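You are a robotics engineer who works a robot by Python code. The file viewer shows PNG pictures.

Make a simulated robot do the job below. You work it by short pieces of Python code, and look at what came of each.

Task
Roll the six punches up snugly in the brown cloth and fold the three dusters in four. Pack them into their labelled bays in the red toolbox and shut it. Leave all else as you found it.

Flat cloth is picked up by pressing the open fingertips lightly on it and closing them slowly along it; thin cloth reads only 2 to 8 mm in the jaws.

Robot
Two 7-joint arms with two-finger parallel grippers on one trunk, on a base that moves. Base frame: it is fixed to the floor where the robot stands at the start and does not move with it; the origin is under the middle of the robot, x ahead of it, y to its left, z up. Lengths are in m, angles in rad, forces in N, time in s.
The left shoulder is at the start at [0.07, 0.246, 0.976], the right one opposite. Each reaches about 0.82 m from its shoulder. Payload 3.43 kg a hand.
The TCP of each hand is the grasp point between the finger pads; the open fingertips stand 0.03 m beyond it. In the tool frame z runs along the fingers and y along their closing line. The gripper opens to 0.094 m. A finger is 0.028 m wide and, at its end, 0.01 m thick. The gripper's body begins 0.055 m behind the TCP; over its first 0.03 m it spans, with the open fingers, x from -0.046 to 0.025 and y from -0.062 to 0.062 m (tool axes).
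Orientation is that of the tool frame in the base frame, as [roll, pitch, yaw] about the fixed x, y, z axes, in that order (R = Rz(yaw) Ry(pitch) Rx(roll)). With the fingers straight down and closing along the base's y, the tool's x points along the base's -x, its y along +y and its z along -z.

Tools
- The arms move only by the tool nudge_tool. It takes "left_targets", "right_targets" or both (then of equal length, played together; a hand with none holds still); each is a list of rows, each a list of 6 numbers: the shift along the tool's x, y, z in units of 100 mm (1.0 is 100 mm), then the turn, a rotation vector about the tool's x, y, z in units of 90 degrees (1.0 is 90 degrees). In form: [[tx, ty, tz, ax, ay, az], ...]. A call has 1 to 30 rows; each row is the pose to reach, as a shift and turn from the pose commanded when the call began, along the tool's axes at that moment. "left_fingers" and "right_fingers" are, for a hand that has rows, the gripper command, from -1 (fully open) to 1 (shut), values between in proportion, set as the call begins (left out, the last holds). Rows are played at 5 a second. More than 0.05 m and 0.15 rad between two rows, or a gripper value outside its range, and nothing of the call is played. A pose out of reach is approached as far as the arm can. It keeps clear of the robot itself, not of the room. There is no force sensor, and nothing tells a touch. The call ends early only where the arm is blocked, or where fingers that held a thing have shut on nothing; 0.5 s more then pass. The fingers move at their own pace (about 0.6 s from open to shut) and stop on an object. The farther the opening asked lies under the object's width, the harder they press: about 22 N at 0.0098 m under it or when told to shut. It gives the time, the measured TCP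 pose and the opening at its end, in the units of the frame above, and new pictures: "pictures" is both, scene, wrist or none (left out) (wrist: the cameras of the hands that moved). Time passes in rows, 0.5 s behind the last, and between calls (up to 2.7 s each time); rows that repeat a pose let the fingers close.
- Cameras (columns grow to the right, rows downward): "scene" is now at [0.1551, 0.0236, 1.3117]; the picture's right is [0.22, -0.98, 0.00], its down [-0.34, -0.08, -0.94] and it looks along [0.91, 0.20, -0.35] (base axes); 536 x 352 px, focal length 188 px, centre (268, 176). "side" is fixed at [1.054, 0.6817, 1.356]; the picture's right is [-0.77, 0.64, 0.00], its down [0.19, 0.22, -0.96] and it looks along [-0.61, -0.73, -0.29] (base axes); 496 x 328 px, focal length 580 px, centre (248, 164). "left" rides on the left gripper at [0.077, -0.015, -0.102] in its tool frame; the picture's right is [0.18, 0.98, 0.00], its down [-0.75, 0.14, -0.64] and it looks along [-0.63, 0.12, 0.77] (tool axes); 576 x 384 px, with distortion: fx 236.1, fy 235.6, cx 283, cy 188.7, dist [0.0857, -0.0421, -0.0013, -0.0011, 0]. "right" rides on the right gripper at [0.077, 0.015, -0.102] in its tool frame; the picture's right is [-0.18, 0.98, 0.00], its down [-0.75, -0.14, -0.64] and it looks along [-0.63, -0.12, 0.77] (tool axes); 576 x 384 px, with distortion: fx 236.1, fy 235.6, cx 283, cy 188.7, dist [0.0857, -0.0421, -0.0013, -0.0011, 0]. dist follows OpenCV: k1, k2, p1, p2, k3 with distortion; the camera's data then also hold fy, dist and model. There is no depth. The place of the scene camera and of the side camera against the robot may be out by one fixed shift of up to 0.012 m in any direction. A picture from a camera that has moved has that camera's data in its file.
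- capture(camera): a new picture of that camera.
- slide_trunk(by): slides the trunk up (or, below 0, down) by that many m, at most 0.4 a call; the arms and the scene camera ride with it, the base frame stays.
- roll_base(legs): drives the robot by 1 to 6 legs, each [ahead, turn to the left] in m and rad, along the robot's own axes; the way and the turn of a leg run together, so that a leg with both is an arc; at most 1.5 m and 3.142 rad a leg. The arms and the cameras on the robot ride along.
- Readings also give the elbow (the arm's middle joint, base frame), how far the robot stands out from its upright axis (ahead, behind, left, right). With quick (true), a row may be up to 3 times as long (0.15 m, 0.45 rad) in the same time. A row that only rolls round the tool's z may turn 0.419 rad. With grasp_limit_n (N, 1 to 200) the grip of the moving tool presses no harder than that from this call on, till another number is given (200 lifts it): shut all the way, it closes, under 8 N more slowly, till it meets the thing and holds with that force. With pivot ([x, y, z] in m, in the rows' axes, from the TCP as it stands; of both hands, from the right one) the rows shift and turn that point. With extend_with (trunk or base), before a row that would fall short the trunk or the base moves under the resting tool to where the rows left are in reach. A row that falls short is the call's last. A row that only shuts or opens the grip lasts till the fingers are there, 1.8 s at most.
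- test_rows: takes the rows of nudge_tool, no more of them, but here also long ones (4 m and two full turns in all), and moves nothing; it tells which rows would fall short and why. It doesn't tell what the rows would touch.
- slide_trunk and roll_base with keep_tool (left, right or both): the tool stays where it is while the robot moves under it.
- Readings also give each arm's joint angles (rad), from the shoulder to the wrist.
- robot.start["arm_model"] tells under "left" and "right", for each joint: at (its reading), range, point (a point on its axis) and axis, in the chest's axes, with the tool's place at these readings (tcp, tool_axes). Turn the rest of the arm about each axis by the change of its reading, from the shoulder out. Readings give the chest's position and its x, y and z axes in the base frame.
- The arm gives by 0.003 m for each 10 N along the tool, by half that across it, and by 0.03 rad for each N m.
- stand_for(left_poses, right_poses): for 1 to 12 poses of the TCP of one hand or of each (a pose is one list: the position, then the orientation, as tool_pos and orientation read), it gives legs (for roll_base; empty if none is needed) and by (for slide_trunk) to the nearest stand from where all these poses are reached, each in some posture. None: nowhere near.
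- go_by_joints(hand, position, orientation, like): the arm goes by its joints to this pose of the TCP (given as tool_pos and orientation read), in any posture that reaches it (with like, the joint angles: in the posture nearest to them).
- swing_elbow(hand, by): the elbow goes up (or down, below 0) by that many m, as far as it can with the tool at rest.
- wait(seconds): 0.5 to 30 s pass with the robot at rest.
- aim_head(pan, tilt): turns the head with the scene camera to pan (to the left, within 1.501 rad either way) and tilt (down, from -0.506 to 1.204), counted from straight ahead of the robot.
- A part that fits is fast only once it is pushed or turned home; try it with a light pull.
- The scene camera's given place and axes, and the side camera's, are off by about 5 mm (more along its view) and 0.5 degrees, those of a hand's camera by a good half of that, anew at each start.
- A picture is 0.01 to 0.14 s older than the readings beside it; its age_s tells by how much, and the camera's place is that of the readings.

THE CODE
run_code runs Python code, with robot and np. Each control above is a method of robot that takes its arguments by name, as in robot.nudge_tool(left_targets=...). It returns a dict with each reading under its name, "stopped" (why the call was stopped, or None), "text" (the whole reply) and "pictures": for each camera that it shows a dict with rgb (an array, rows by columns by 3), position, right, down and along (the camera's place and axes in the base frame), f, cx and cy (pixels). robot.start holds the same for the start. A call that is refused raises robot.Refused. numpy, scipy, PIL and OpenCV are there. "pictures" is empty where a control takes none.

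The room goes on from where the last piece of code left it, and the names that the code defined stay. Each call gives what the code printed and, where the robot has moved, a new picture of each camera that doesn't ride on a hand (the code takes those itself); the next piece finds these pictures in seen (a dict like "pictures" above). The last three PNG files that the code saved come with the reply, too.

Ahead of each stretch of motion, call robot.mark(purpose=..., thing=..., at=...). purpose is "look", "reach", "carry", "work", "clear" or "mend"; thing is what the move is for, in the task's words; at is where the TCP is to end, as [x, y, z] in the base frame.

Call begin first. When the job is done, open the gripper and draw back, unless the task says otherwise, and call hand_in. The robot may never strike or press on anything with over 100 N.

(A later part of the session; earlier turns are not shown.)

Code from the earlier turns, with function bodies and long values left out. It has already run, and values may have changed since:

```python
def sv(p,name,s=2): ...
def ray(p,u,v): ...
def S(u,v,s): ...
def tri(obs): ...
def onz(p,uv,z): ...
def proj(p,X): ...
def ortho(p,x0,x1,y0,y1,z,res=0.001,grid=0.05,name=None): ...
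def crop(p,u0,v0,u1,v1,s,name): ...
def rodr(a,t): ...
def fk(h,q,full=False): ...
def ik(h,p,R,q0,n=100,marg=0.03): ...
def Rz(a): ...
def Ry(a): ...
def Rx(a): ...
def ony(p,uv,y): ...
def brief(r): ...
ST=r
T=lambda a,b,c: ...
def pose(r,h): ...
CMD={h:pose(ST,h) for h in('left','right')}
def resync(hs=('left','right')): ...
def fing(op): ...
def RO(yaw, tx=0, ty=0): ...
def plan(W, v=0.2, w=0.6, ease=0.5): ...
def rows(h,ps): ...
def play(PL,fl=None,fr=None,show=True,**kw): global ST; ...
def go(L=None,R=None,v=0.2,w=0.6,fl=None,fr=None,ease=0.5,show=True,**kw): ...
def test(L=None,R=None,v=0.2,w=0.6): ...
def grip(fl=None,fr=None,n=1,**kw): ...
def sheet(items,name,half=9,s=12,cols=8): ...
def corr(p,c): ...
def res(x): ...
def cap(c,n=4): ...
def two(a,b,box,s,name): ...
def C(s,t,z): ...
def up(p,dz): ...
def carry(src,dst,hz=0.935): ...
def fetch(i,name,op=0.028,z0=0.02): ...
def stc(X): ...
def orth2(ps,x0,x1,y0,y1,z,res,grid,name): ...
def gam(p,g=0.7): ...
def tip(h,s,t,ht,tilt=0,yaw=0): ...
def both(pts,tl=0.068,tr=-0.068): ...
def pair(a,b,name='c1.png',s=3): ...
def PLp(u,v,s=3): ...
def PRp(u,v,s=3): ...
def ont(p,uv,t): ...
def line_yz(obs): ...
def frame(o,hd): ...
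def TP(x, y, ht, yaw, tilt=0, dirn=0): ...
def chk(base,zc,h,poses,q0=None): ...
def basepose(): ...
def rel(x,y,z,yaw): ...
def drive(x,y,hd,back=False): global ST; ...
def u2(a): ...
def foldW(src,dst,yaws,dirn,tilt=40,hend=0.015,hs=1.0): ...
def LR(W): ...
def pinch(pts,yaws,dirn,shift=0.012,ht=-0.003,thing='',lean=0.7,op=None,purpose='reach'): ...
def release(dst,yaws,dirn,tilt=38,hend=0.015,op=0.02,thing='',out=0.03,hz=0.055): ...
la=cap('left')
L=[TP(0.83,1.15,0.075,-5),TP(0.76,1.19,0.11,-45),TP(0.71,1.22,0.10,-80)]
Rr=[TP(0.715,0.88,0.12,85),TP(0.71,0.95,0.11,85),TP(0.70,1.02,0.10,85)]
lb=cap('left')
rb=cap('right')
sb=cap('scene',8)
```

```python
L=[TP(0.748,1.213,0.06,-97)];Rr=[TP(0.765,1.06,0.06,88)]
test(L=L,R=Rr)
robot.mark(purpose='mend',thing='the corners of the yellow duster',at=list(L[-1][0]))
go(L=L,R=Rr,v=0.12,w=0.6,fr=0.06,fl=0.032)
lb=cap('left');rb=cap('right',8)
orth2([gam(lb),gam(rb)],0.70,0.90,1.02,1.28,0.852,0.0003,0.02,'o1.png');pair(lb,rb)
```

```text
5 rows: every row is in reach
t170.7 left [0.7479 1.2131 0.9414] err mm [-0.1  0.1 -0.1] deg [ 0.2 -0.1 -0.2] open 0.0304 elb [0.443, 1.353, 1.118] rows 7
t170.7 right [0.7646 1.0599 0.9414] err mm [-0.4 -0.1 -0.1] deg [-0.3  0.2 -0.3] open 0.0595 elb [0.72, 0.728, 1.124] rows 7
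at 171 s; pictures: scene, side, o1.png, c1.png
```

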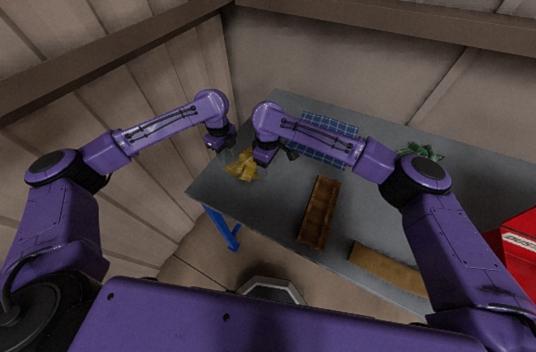

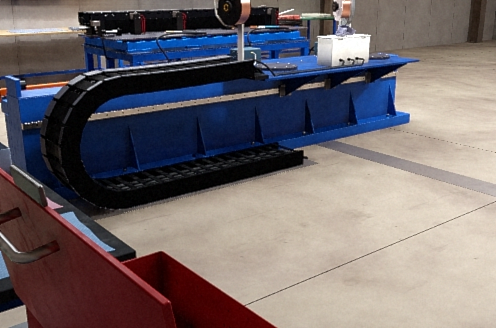

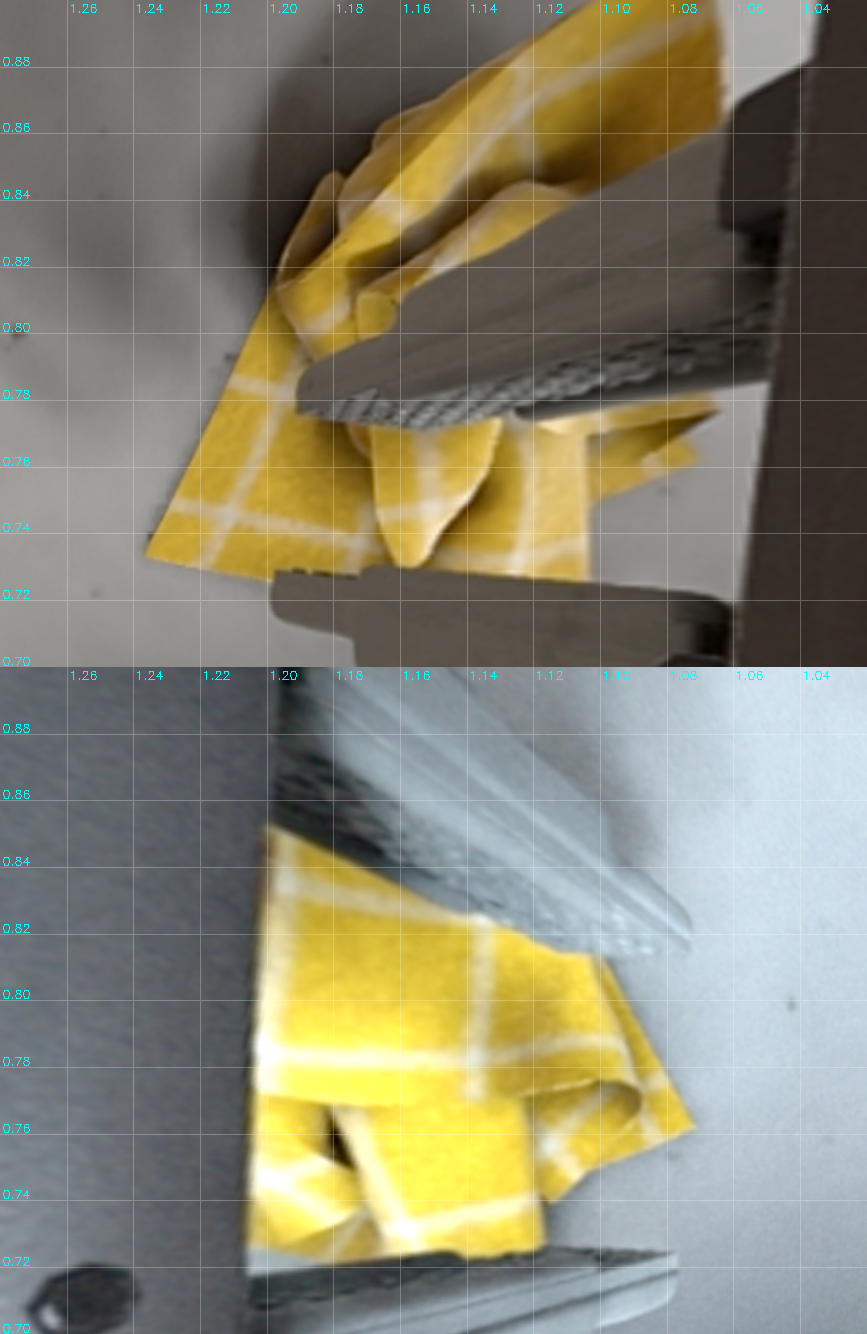

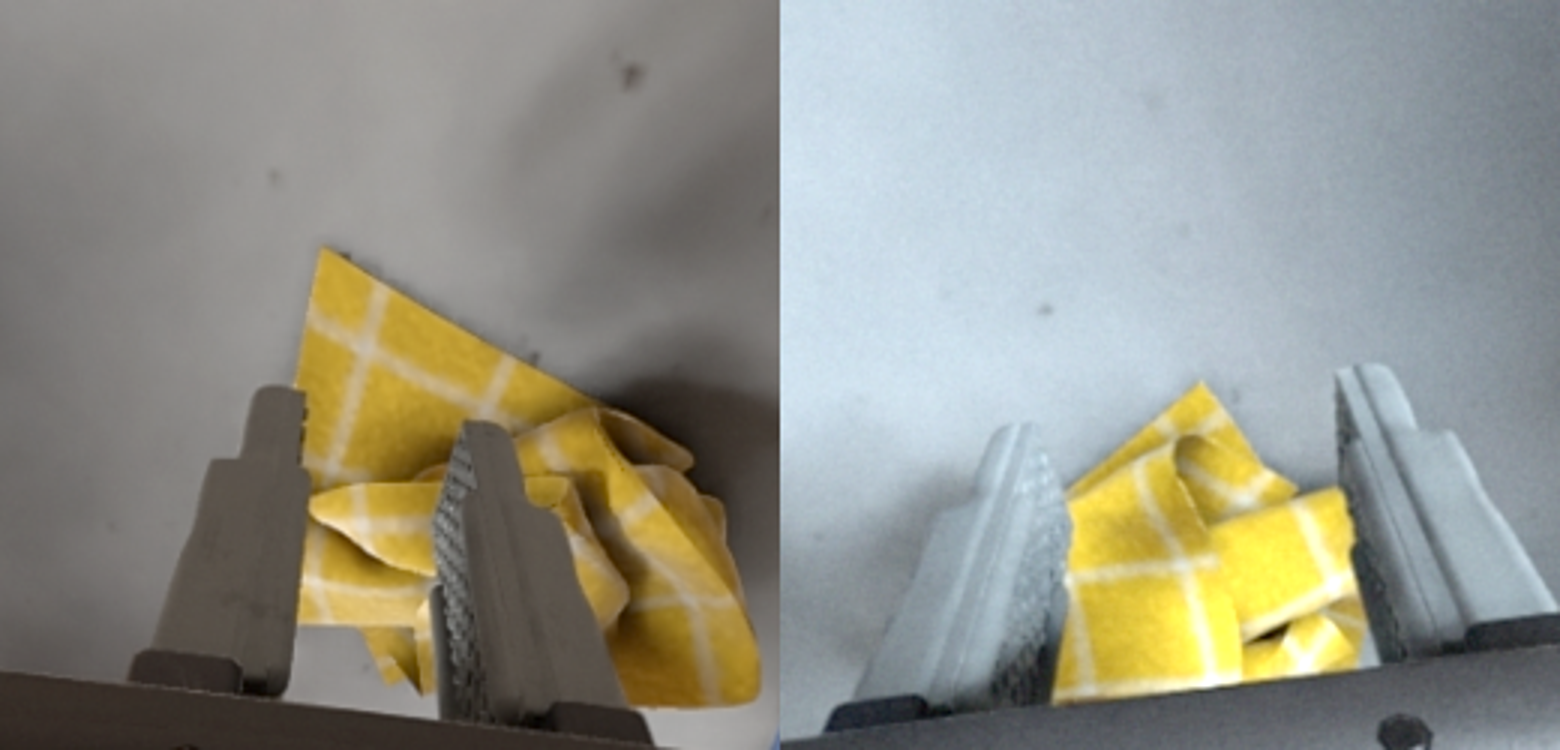

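```python
robot.mark(purpose='mend',thing='the corners of the yellow duster',at=list(TP(0.745,1.205,0,0)[0]))
yl=-99;dl=-9
go(L=[TP(0.745,1.205,0.02,yl,0.7,dl),TP(0.745,1.205,-0.002,yl,0.7,dl)],R=[TP(0.757,1.078,0.025,100),TP(0.758,1.080,-0.0015,100)],v=[0.1,0.05],fr=0.0,fl=0.03,grasp_limit_n=15)
def close_on(pts,yaws,dirs,shift=0.012,ht=-0.002,lean=0.7,force=14):
    e={h:np.array(pts[h])+shift*u2(dirs[h]) for h in pts}
    PL={h:[TP(*(np.array(pts[h])+shift*min(1,k/4)*u2(dirs[h])),ht,yaws[h],lean,dirs[h]) for k in range(1,6)] for h in pts}
    f=dict(fl=0 if 'left' in pts else None,fr=0 if 'right' in pts else None)
    play(PL,**f,grasp_limit_n=7.9)
    if max(ST[h+'_opening'] for h in pts)>0.0035:
        play({h:[TP(*e[h],ht+0.0018,yaws[h])]*2 for h in pts},**f,grasp_limit_n=force)
    return e
e=close_on({'left':(0.745,1.205)},{'left':yl},{'left':dl})
lb=cap('left');rb=cap('right');pair(lb,rb)
```

```text
t172.7 left [0.7452 1.2042 0.8815] err mm [-0.2 -0.7  2. ] deg [ 0.1 -0.3  0.1] open 0.0304 elb [0.444, 1.347, 1.091] rows 8
t172.7 right [0.7575 1.0801 0.8827] err mm [-0.5  0.1  2.7] deg [ 0.2 -0.2 -0.1] open 0.0 elb [0.704, 0.748, 1.086] rows 8
t174.3 left [0.7572 1.2022 0.8815] err mm [-0.  -0.9  2. ] deg [-0.1 -0.4 -0.2] open 0.0109 elb [0.454, 1.341, 1.091] rows 5
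t175.0 left [0.7567 1.2024 0.8821] err mm [-0.2 -0.7  0.8] deg [0.3 0.2 0.1] open 0.0022 elb [0.452, 1.341, 1.088] rows 2
at 175 s; pictures: scene, side, c1.png
```

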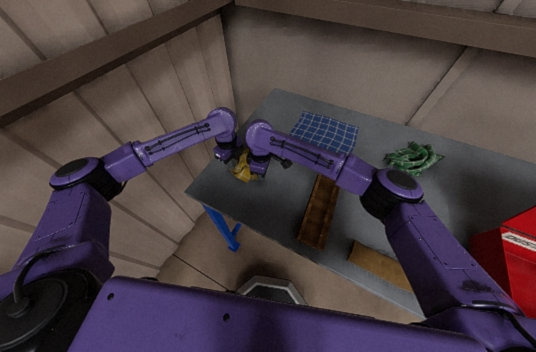

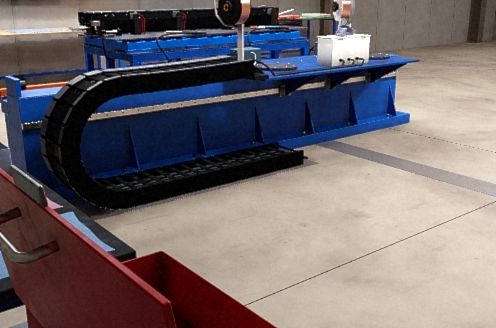

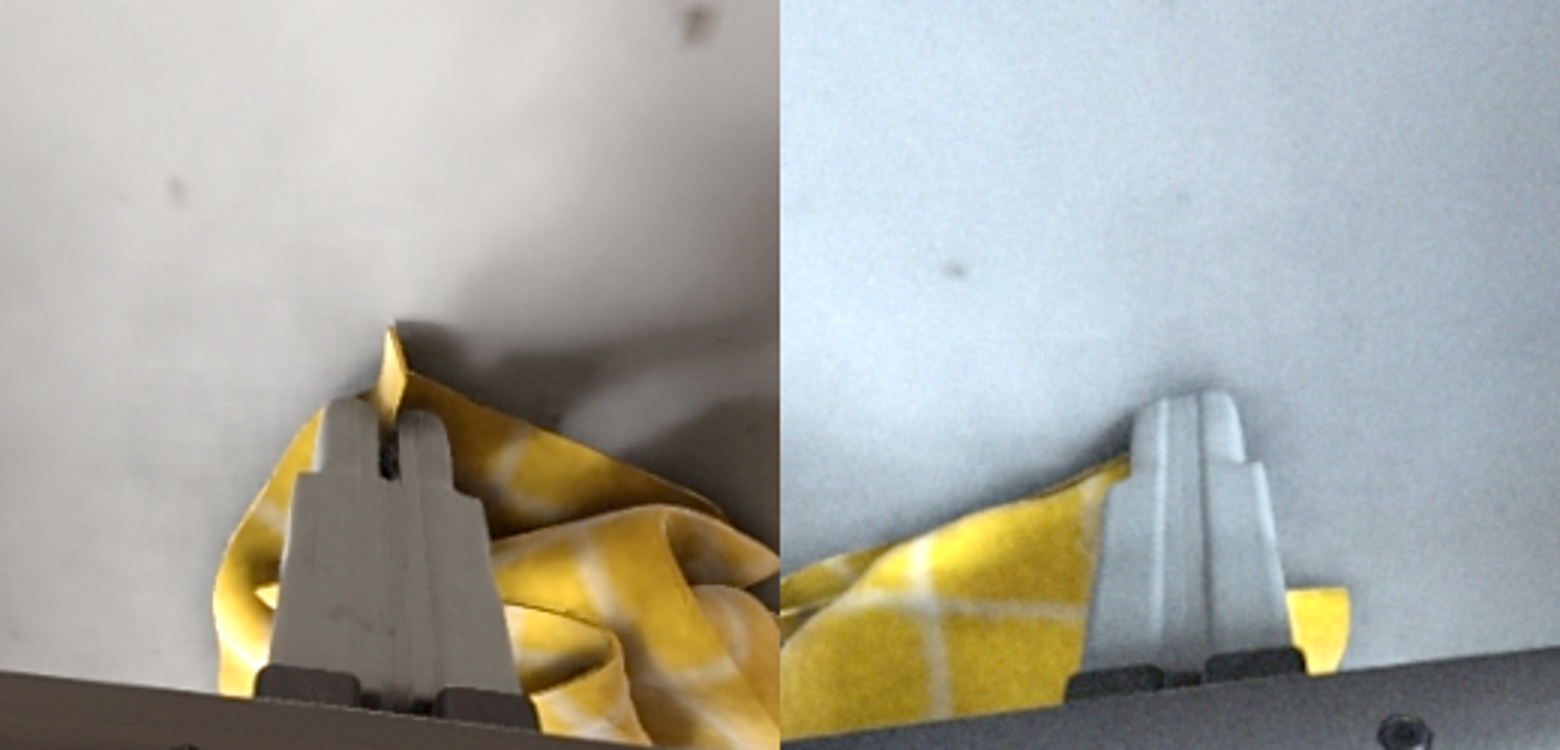

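```python
robot.mark(purpose='mend',thing='spread the hem of the yellow duster',at=list(TP(0.715,1.235,0.006,0)[0]))
go(L=[TP(0.715,1.235,0.006,-92)],R=[TP(0.705,1.02,-0.001,92)],v=0.07)
la=cap('left');ra=cap('right')
go(R=[TP(0.705,1.02,0.015,91),TP(0.712,1.035,0.04,90)],v=0.08)
lb=cap('left');rb=cap('right',8);pair(lb,rb)
orth2([gam(lb),gam(rb)],0.66,0.88,0.98,1.30,0.852,0.0004,0.02,'o1.png')
```

```text
t177.2 left [0.7151 1.2346 0.8879] err mm [ 0.1 -0.4  0.4] deg [ 0.   0.1 -0.1] open 0.0026 elb [0.408, 1.367, 1.101] rows 9
t177.2 right [0.7046 1.0206 0.8828] err mm [-0.4  0.6  2.3] deg [ 0.  -0.1  0.1] open 0.0 elb [0.724, 0.685, 1.086] rows 9
t178.8 right [0.7113 1.0347 0.9218] err mm [-0.7 -0.3  0.3] deg [ 0.  -0.   0.1] open 0.0 elb [0.727, 0.699, 1.111] rows 6
at 179 s; pictures: scene, side, c1.png, o1.png
```

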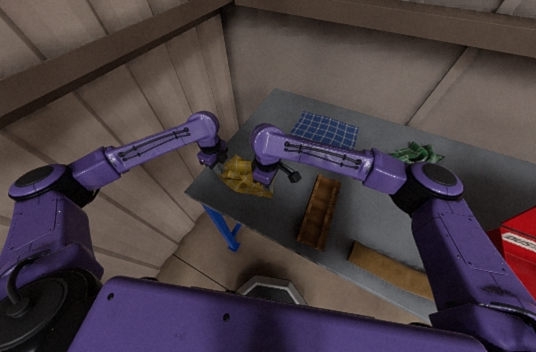

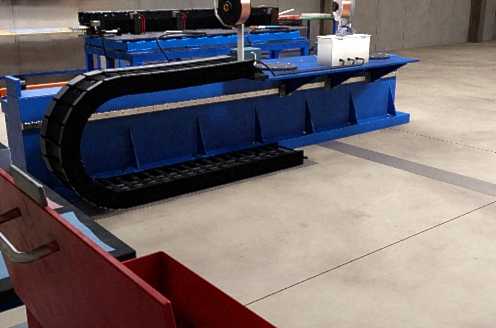

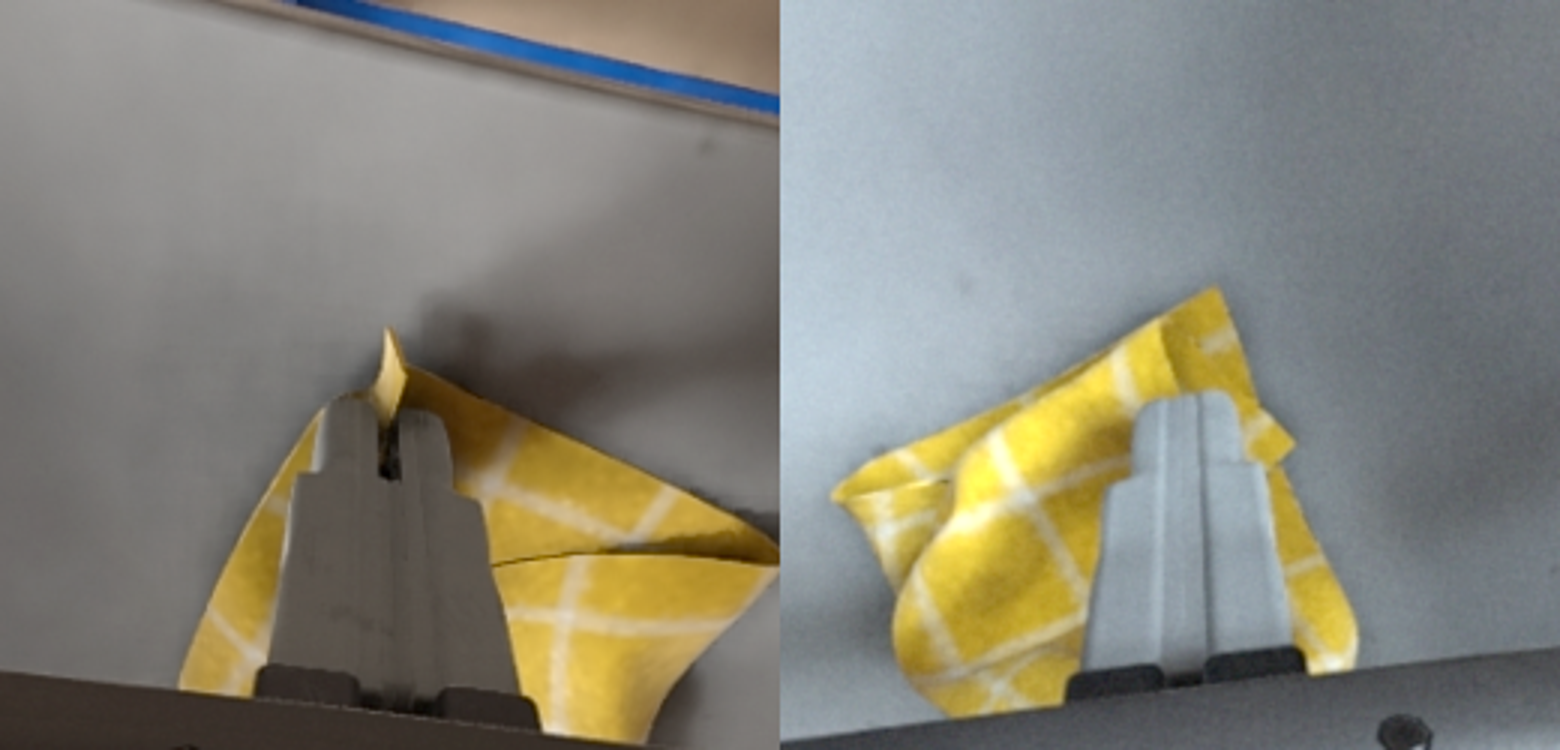

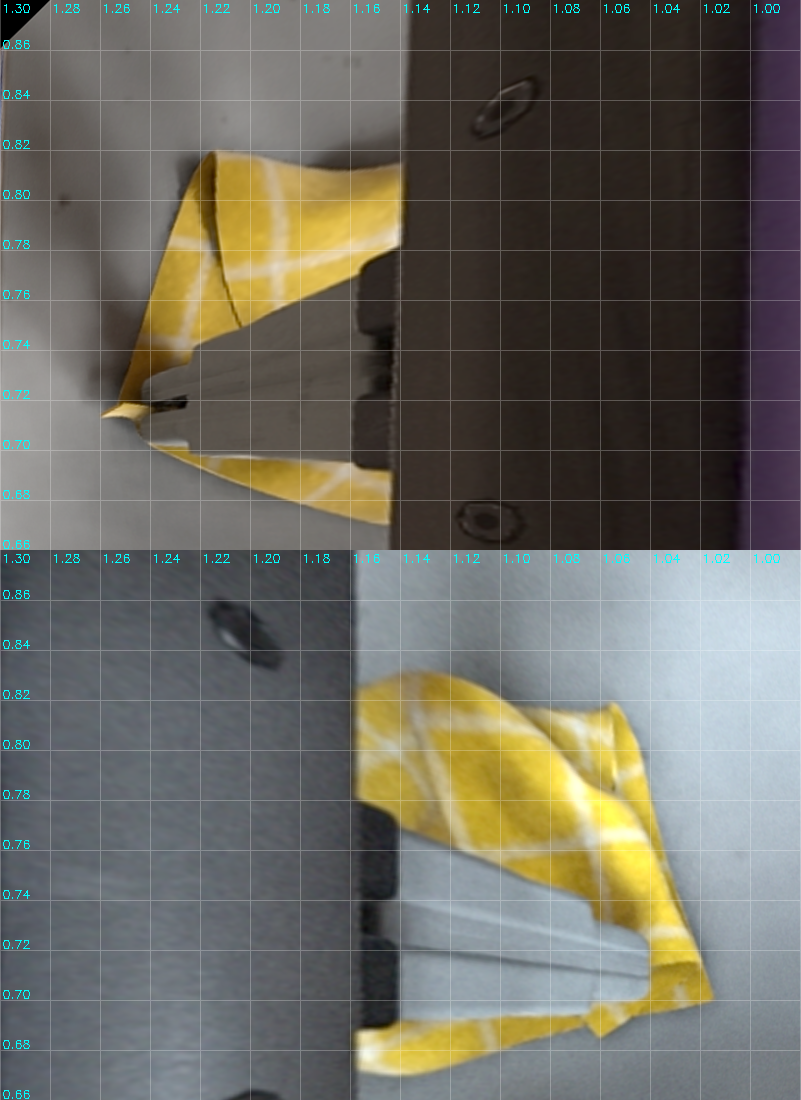

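```python
def TR(p,R):return (np.array(p,float)-0.03*R[:,2],R)   # by fingertip point
L=[TP(0.72,1.21,0.13,-92),TP(0.72,1.17,0.28,-92),TP(0.72,1.14,0.39,-92)]
Rr=[TP(0.705,0.99,0.08,90,12,-90),TP(0.70,0.96,0.14,90,32,-90),TP(0.70,0.96,0.17,90,50,-90)]
test(L=L,R=Rr)
robot.mark(purpose='mend',thing='hang the yellow duster by a corner',at=list(L[-1][0]))
go(L=L,R=Rr,v=0.14,w=0.5,fr=0.05)
rb=cap('right',6);sb=cap('scene',6);lb=cap('left')
sv(gam(rb),'right.png');crop(gam(sb),130,40,330,240,5,'c1.png');sv(gam(lb),'left.png')
```

```text
13 rows: every row is in reach
t182.9 left [0.7199 1.1394 1.272 ] err mm [-0.1 -0.6  0.5] deg [ 0.1  0.1 -0.1] open 0.0026 elb [0.451, 1.289, 1.329] rows 17
t182.9 right [0.6997 0.9365 1.0412] err mm [-0.3 -0.5  0.4] deg [ 0.1  0.1 -0. ] open 0.0499 elb [0.67, 0.469, 1.072] rows 17
at 184 s; pictures: scene, side, right.png, c1.png, left.png
```

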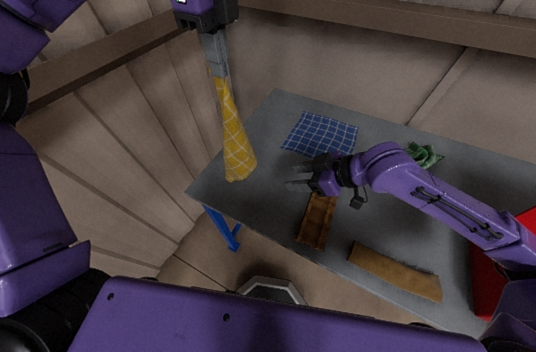

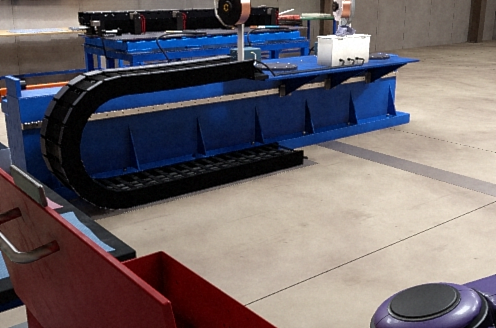

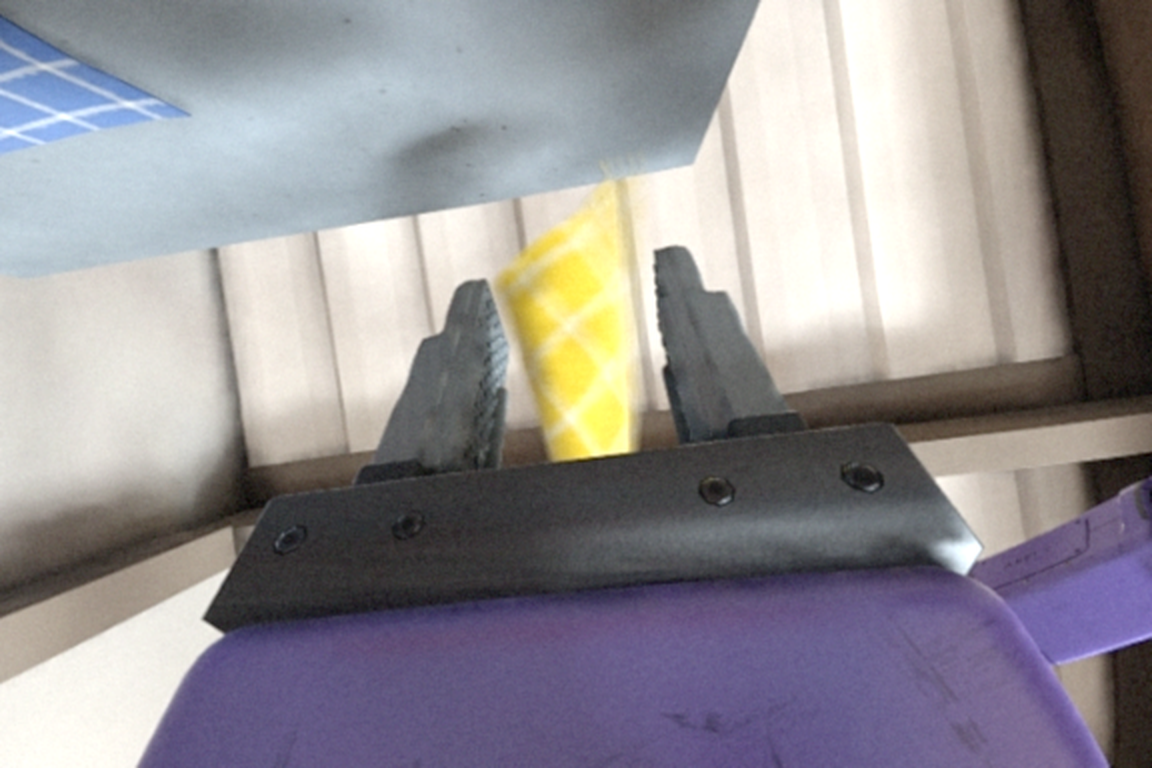

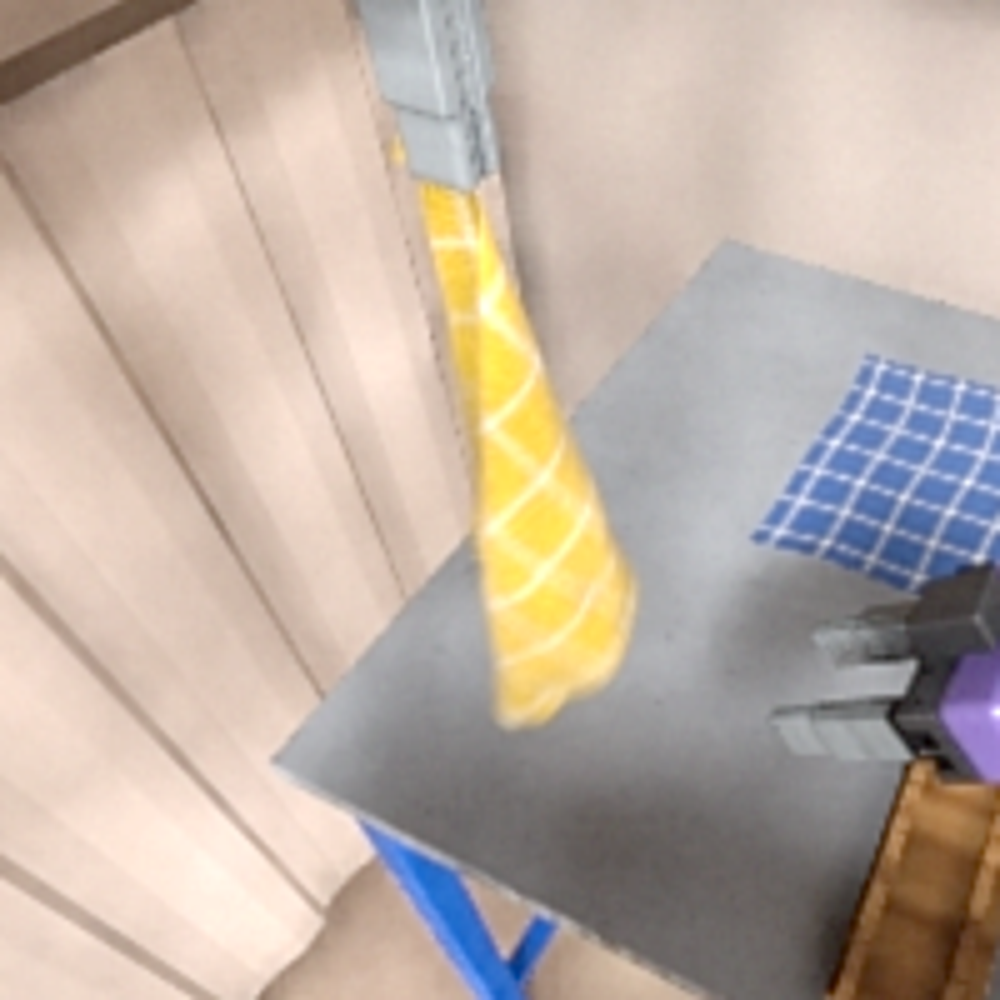

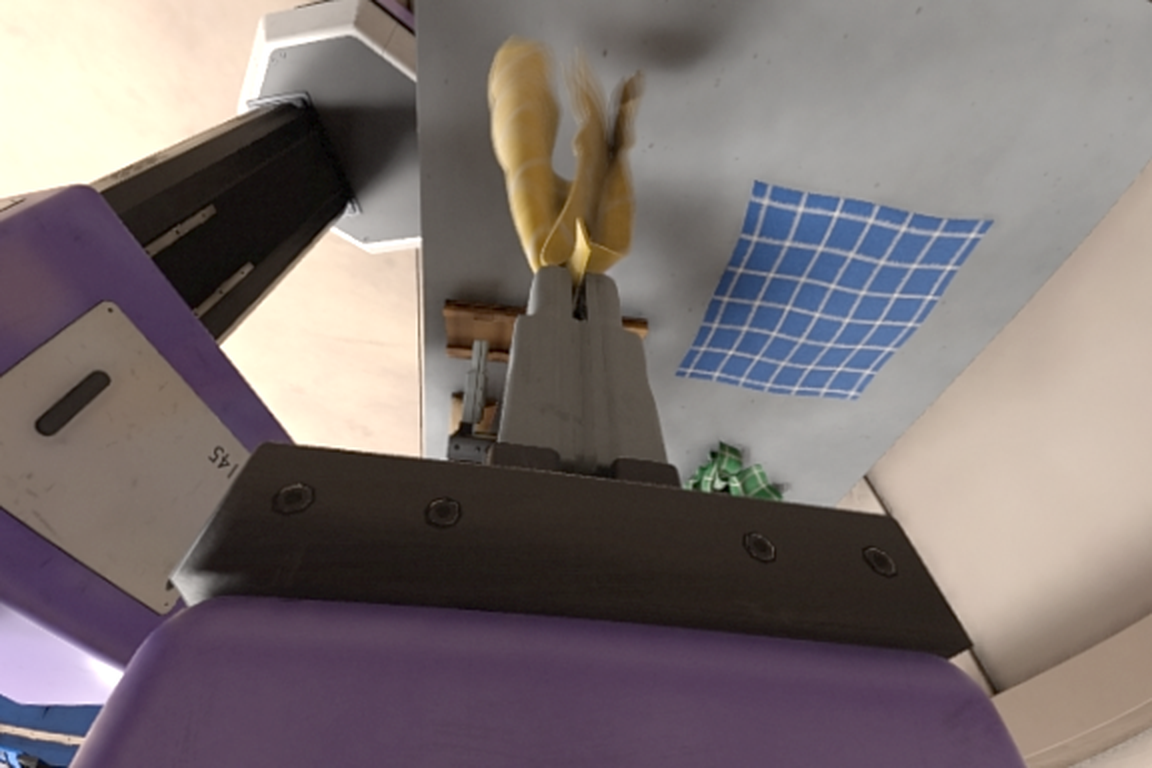

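```python
print(ST['left_joint angles'],ST['right_joint angles'])
L=[TP(0.73,1.14,0.39,-30),TP(0.74,1.13,0.39,35)]
test(L=L,w=0.7)
robot.mark(purpose='mend',thing='hang the yellow duster by a corner',at=list(L[-1][0]))
go(L=L,v=0.1,w=0.7,ease=1.0)
ST=robot.wait(seconds=1.5)
rb=cap('right',1);sb=cap('scene',1);lb=cap('left',1)
sv(gam(rb),'right.png');crop(gam(sb),130,40,330,240,5,'c1.png');sv(gam(lb),'left.png')
```

```text
[2.279, 0.571, 1.456, 1.395, -0.017, -2.515, -0.023] [0.976, 0.962, 2.171, 2.354, -1.426, -1.161, 0.318]
19 rows: every row is in reach
t191.2 left [0.7404 1.1292 1.2719] err mm [ 0.4 -0.8  0.4] deg [ 0.1  0.1 -0.2] open 0.0026 elb [0.421, 1.213, 1.403] rows 21
at 193 s; pictures: scene, side, right.png, c1.png, left.png
```

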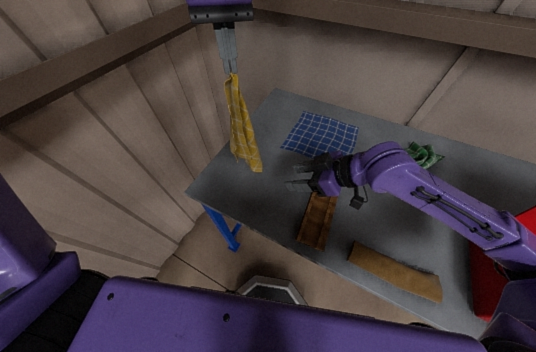

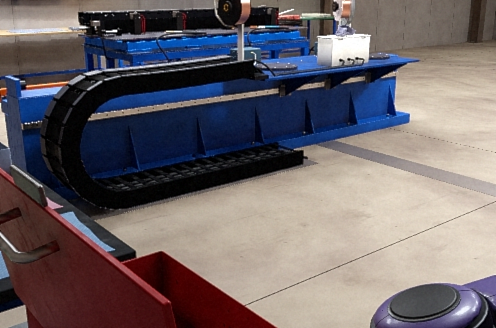

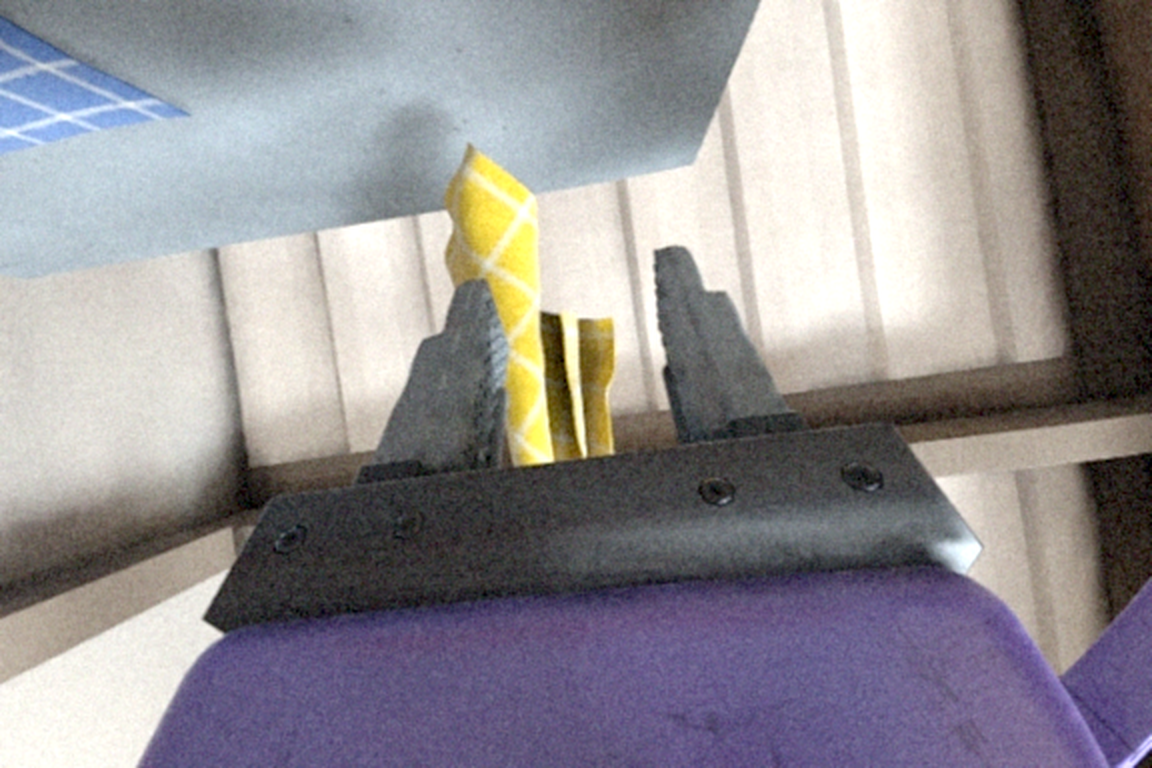

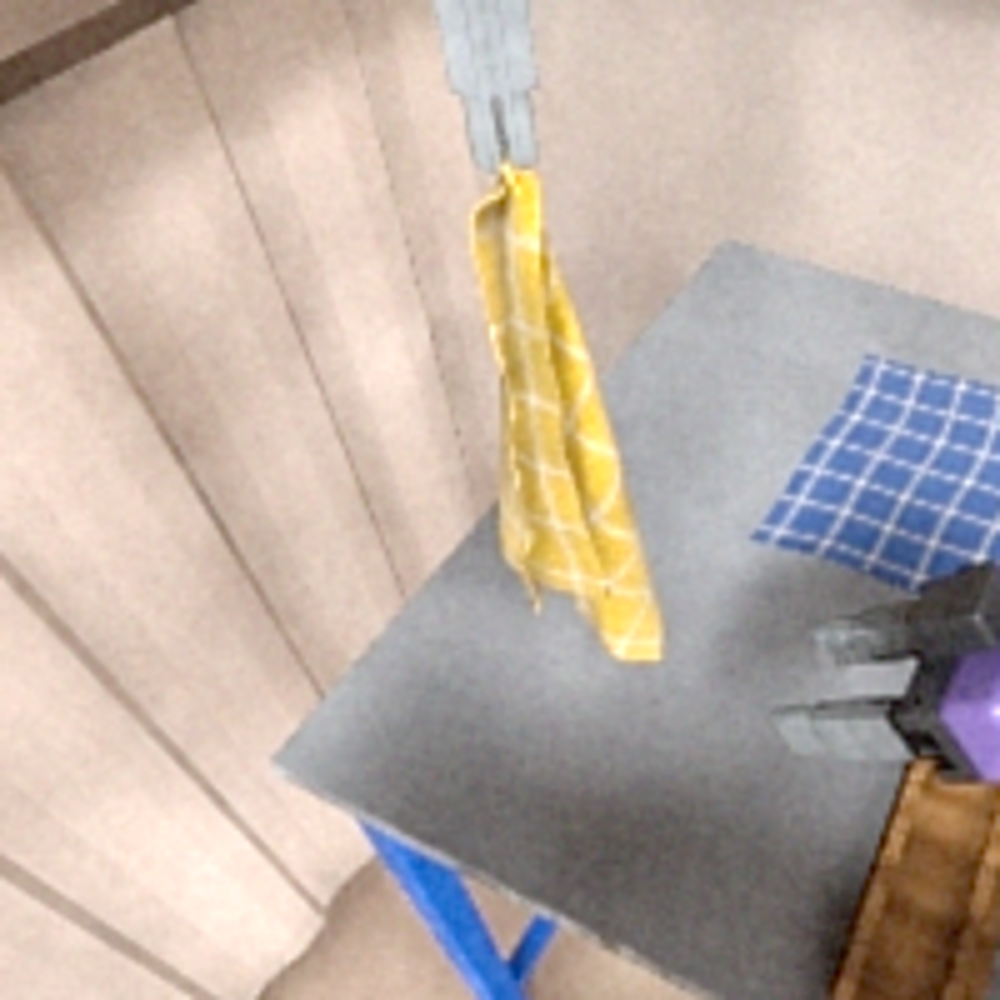

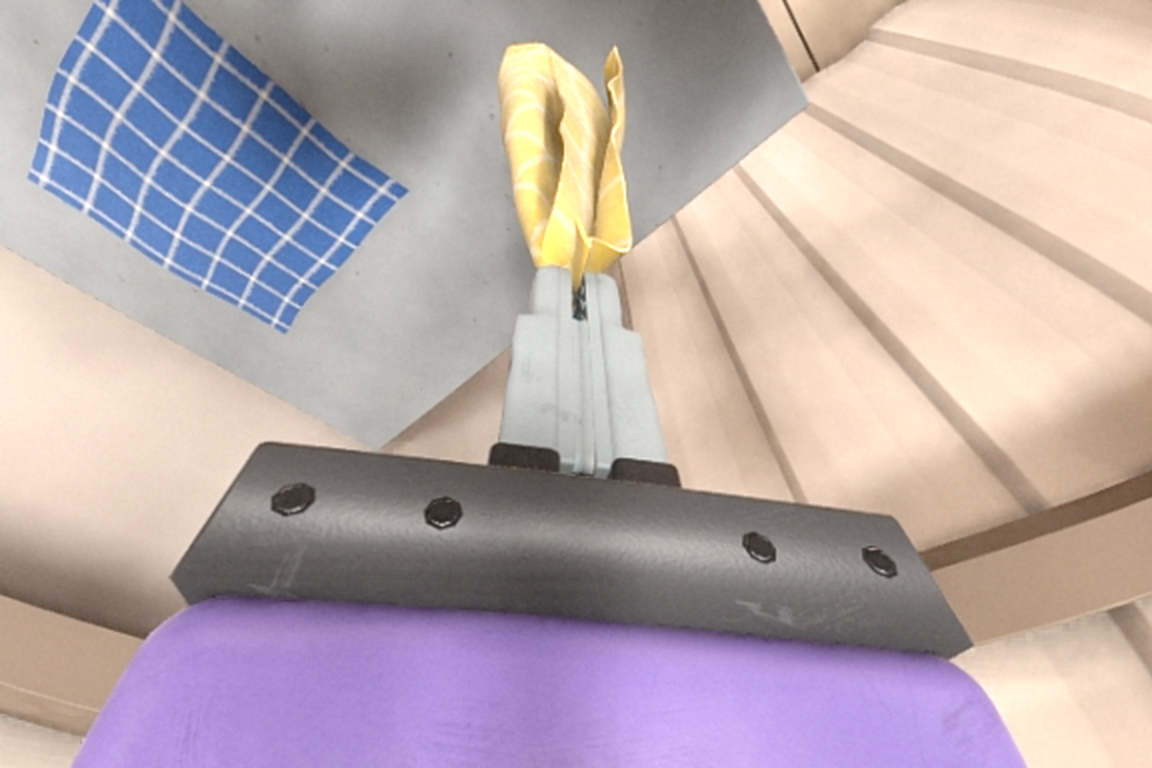

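```python
rb=cap('right',6);sb=cap('scene',6);lb=cap('left',4)
crop(gam(rb,0.9),210,60,330,240,6,'c1.png');crop(gam(lb,1.3),235,10,335,150,8,'c2.png');crop(gam(sb,1.0),215,100,275,180,13,'c3.png')
```

```text
at 193 s; pictures: c1.png, c2.png, c3.png
```

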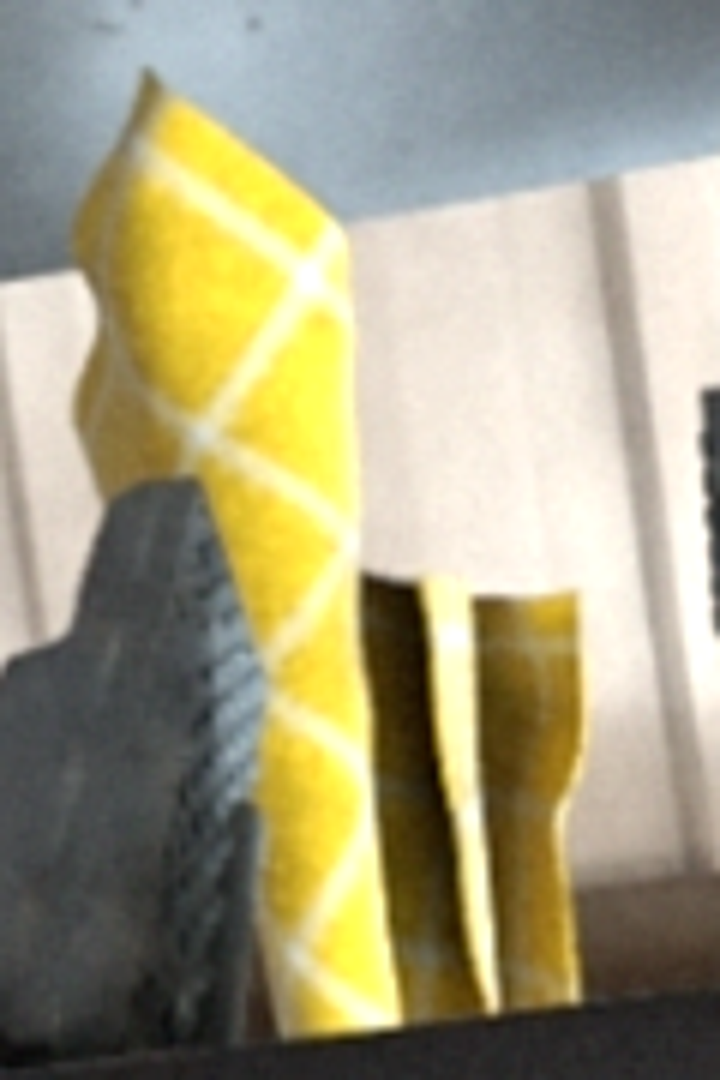

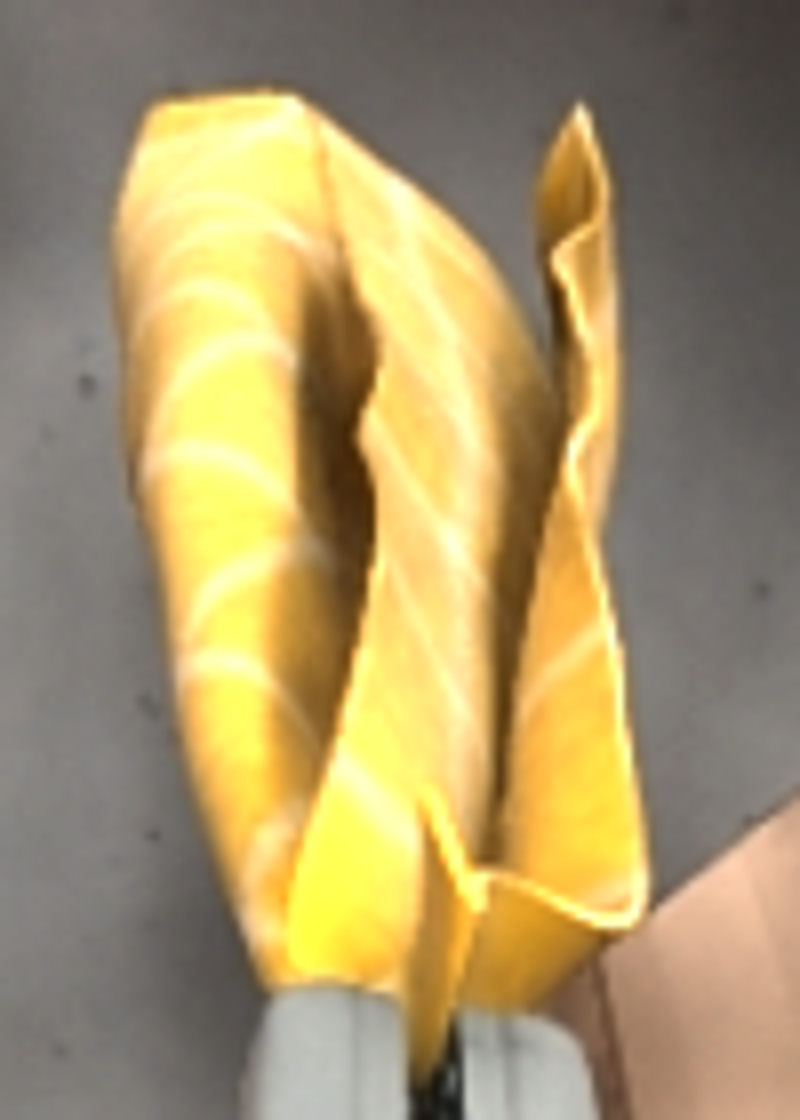

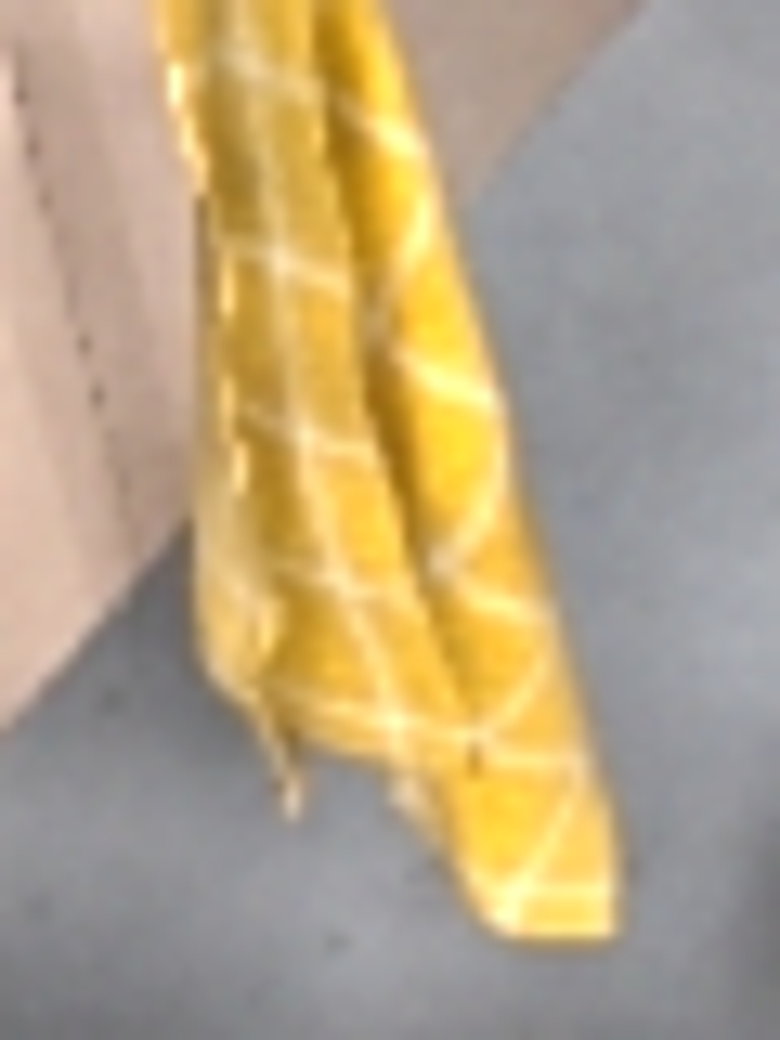

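```python
cr=lambda u,v,u0,v0,s:((u+.5)/s-.5+u0,(v+.5)/s-.5+v0)
A=lambda u,v:(rb,cr(u,v,210,60,6));B=lambda u,v:(lb,cr(u,v,235,10,8));Cc=lambda u,v:(sb,cr(u,v,215,100,13))
print('outer ear',tri([A(580,590),B(582,100),Cc(293,822)]))
print('outer ear notch',tri([A(555,815),B(552,252)]))
print('mid ear',tri([A(420,575),B(322,125),Cc(475,775)]),tri([A(420,575),Cc(475,775)]))
print('mid ear other side',tri([A(472,580),Cc(300,745)]),tri([A(472,580),B(520,320)]))
print('low corner',tri([A(148,68),B(150,100),Cc(612,938)]))
print(CMD['left'][0],rb['position'],lb['position'])
```

```text
outer ear (array([0.6886, 1.1181, 1.0079]), [0.0012, 0.0022, 0.0024])
outer ear notch (array([0.702 , 1.1235, 1.0571]), [0.0014, 0.0014])
mid ear (array([0.7201, 1.0913, 1.0031]), [0.0015, 0.0029, 0.0033]) (array([0.7185, 1.087 , 1.0048]), [0.0001, 0.0001])
mid ear other side (array([0.7115, 1.1288, 1.0014]), [0.0004, 0.0004]) (array([0.7144, 1.1362, 1.0007]), [0.002, 0.002])
low corner (array([0.7529, 1.0729, 0.9049]), [0.0013, 0.0013, 0.0001])
[0.74   1.13   1.2715] [0.68641397 0.80746353 1.04651089] [0.68697976 1.07196967 1.37288834]
at 193 s; pictures: none, as the robot has not moved
```

```python
E=tri([A(437,720),Cc(428,625)]);print(E)
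RH=TP(0,0,0,86,80,-94)[1];zt=RH[:,2];print(zt)
g=np.array([E[0][0]-0.002,E[0][1],1.036])
Rr=[TR(g-0.08*zt+[-0.003,0,0],TP(0,0,0,88,68,-92)[1]),TR(g-0.03*zt,RH)]
test(R=Rr+[TR(g+0.016*zt,RH)])
robot.mark(purpose='mend',thing='the second corner of the yellow duster',at=list(TR(g+0.016*zt,RH)[0]))
go(R=Rr,v=0.1,w=0.5,fr=0.016)
rb=cap('right',6);sb=cap('scene',6);lb=cap('left',4)
crop(gam(rb,0.9),200,40,360,240,5,'c1.png');crop(gam(lb,1.3),200,0,335,150,6,'c2.png');crop(gam(sb,1.0),215,100,305,190,10,'c3.png')
```

```text
(array([0.7246, 1.1013, 1.0356]), [0.0043, 0.0043])
[ 0.06869672  0.98240881 -0.17364818]
9 rows: every row is in reach
t195.0 right [0.7186 1.0418 1.0465] err mm [ 0.1 -0.6  0.1] deg [ 0.1  0.2 -0. ] open 0.016 elb [0.663, 0.533, 0.993] rows 9
at 195 s; pictures: scene, side, c1.png, c2.png, c3.png
```

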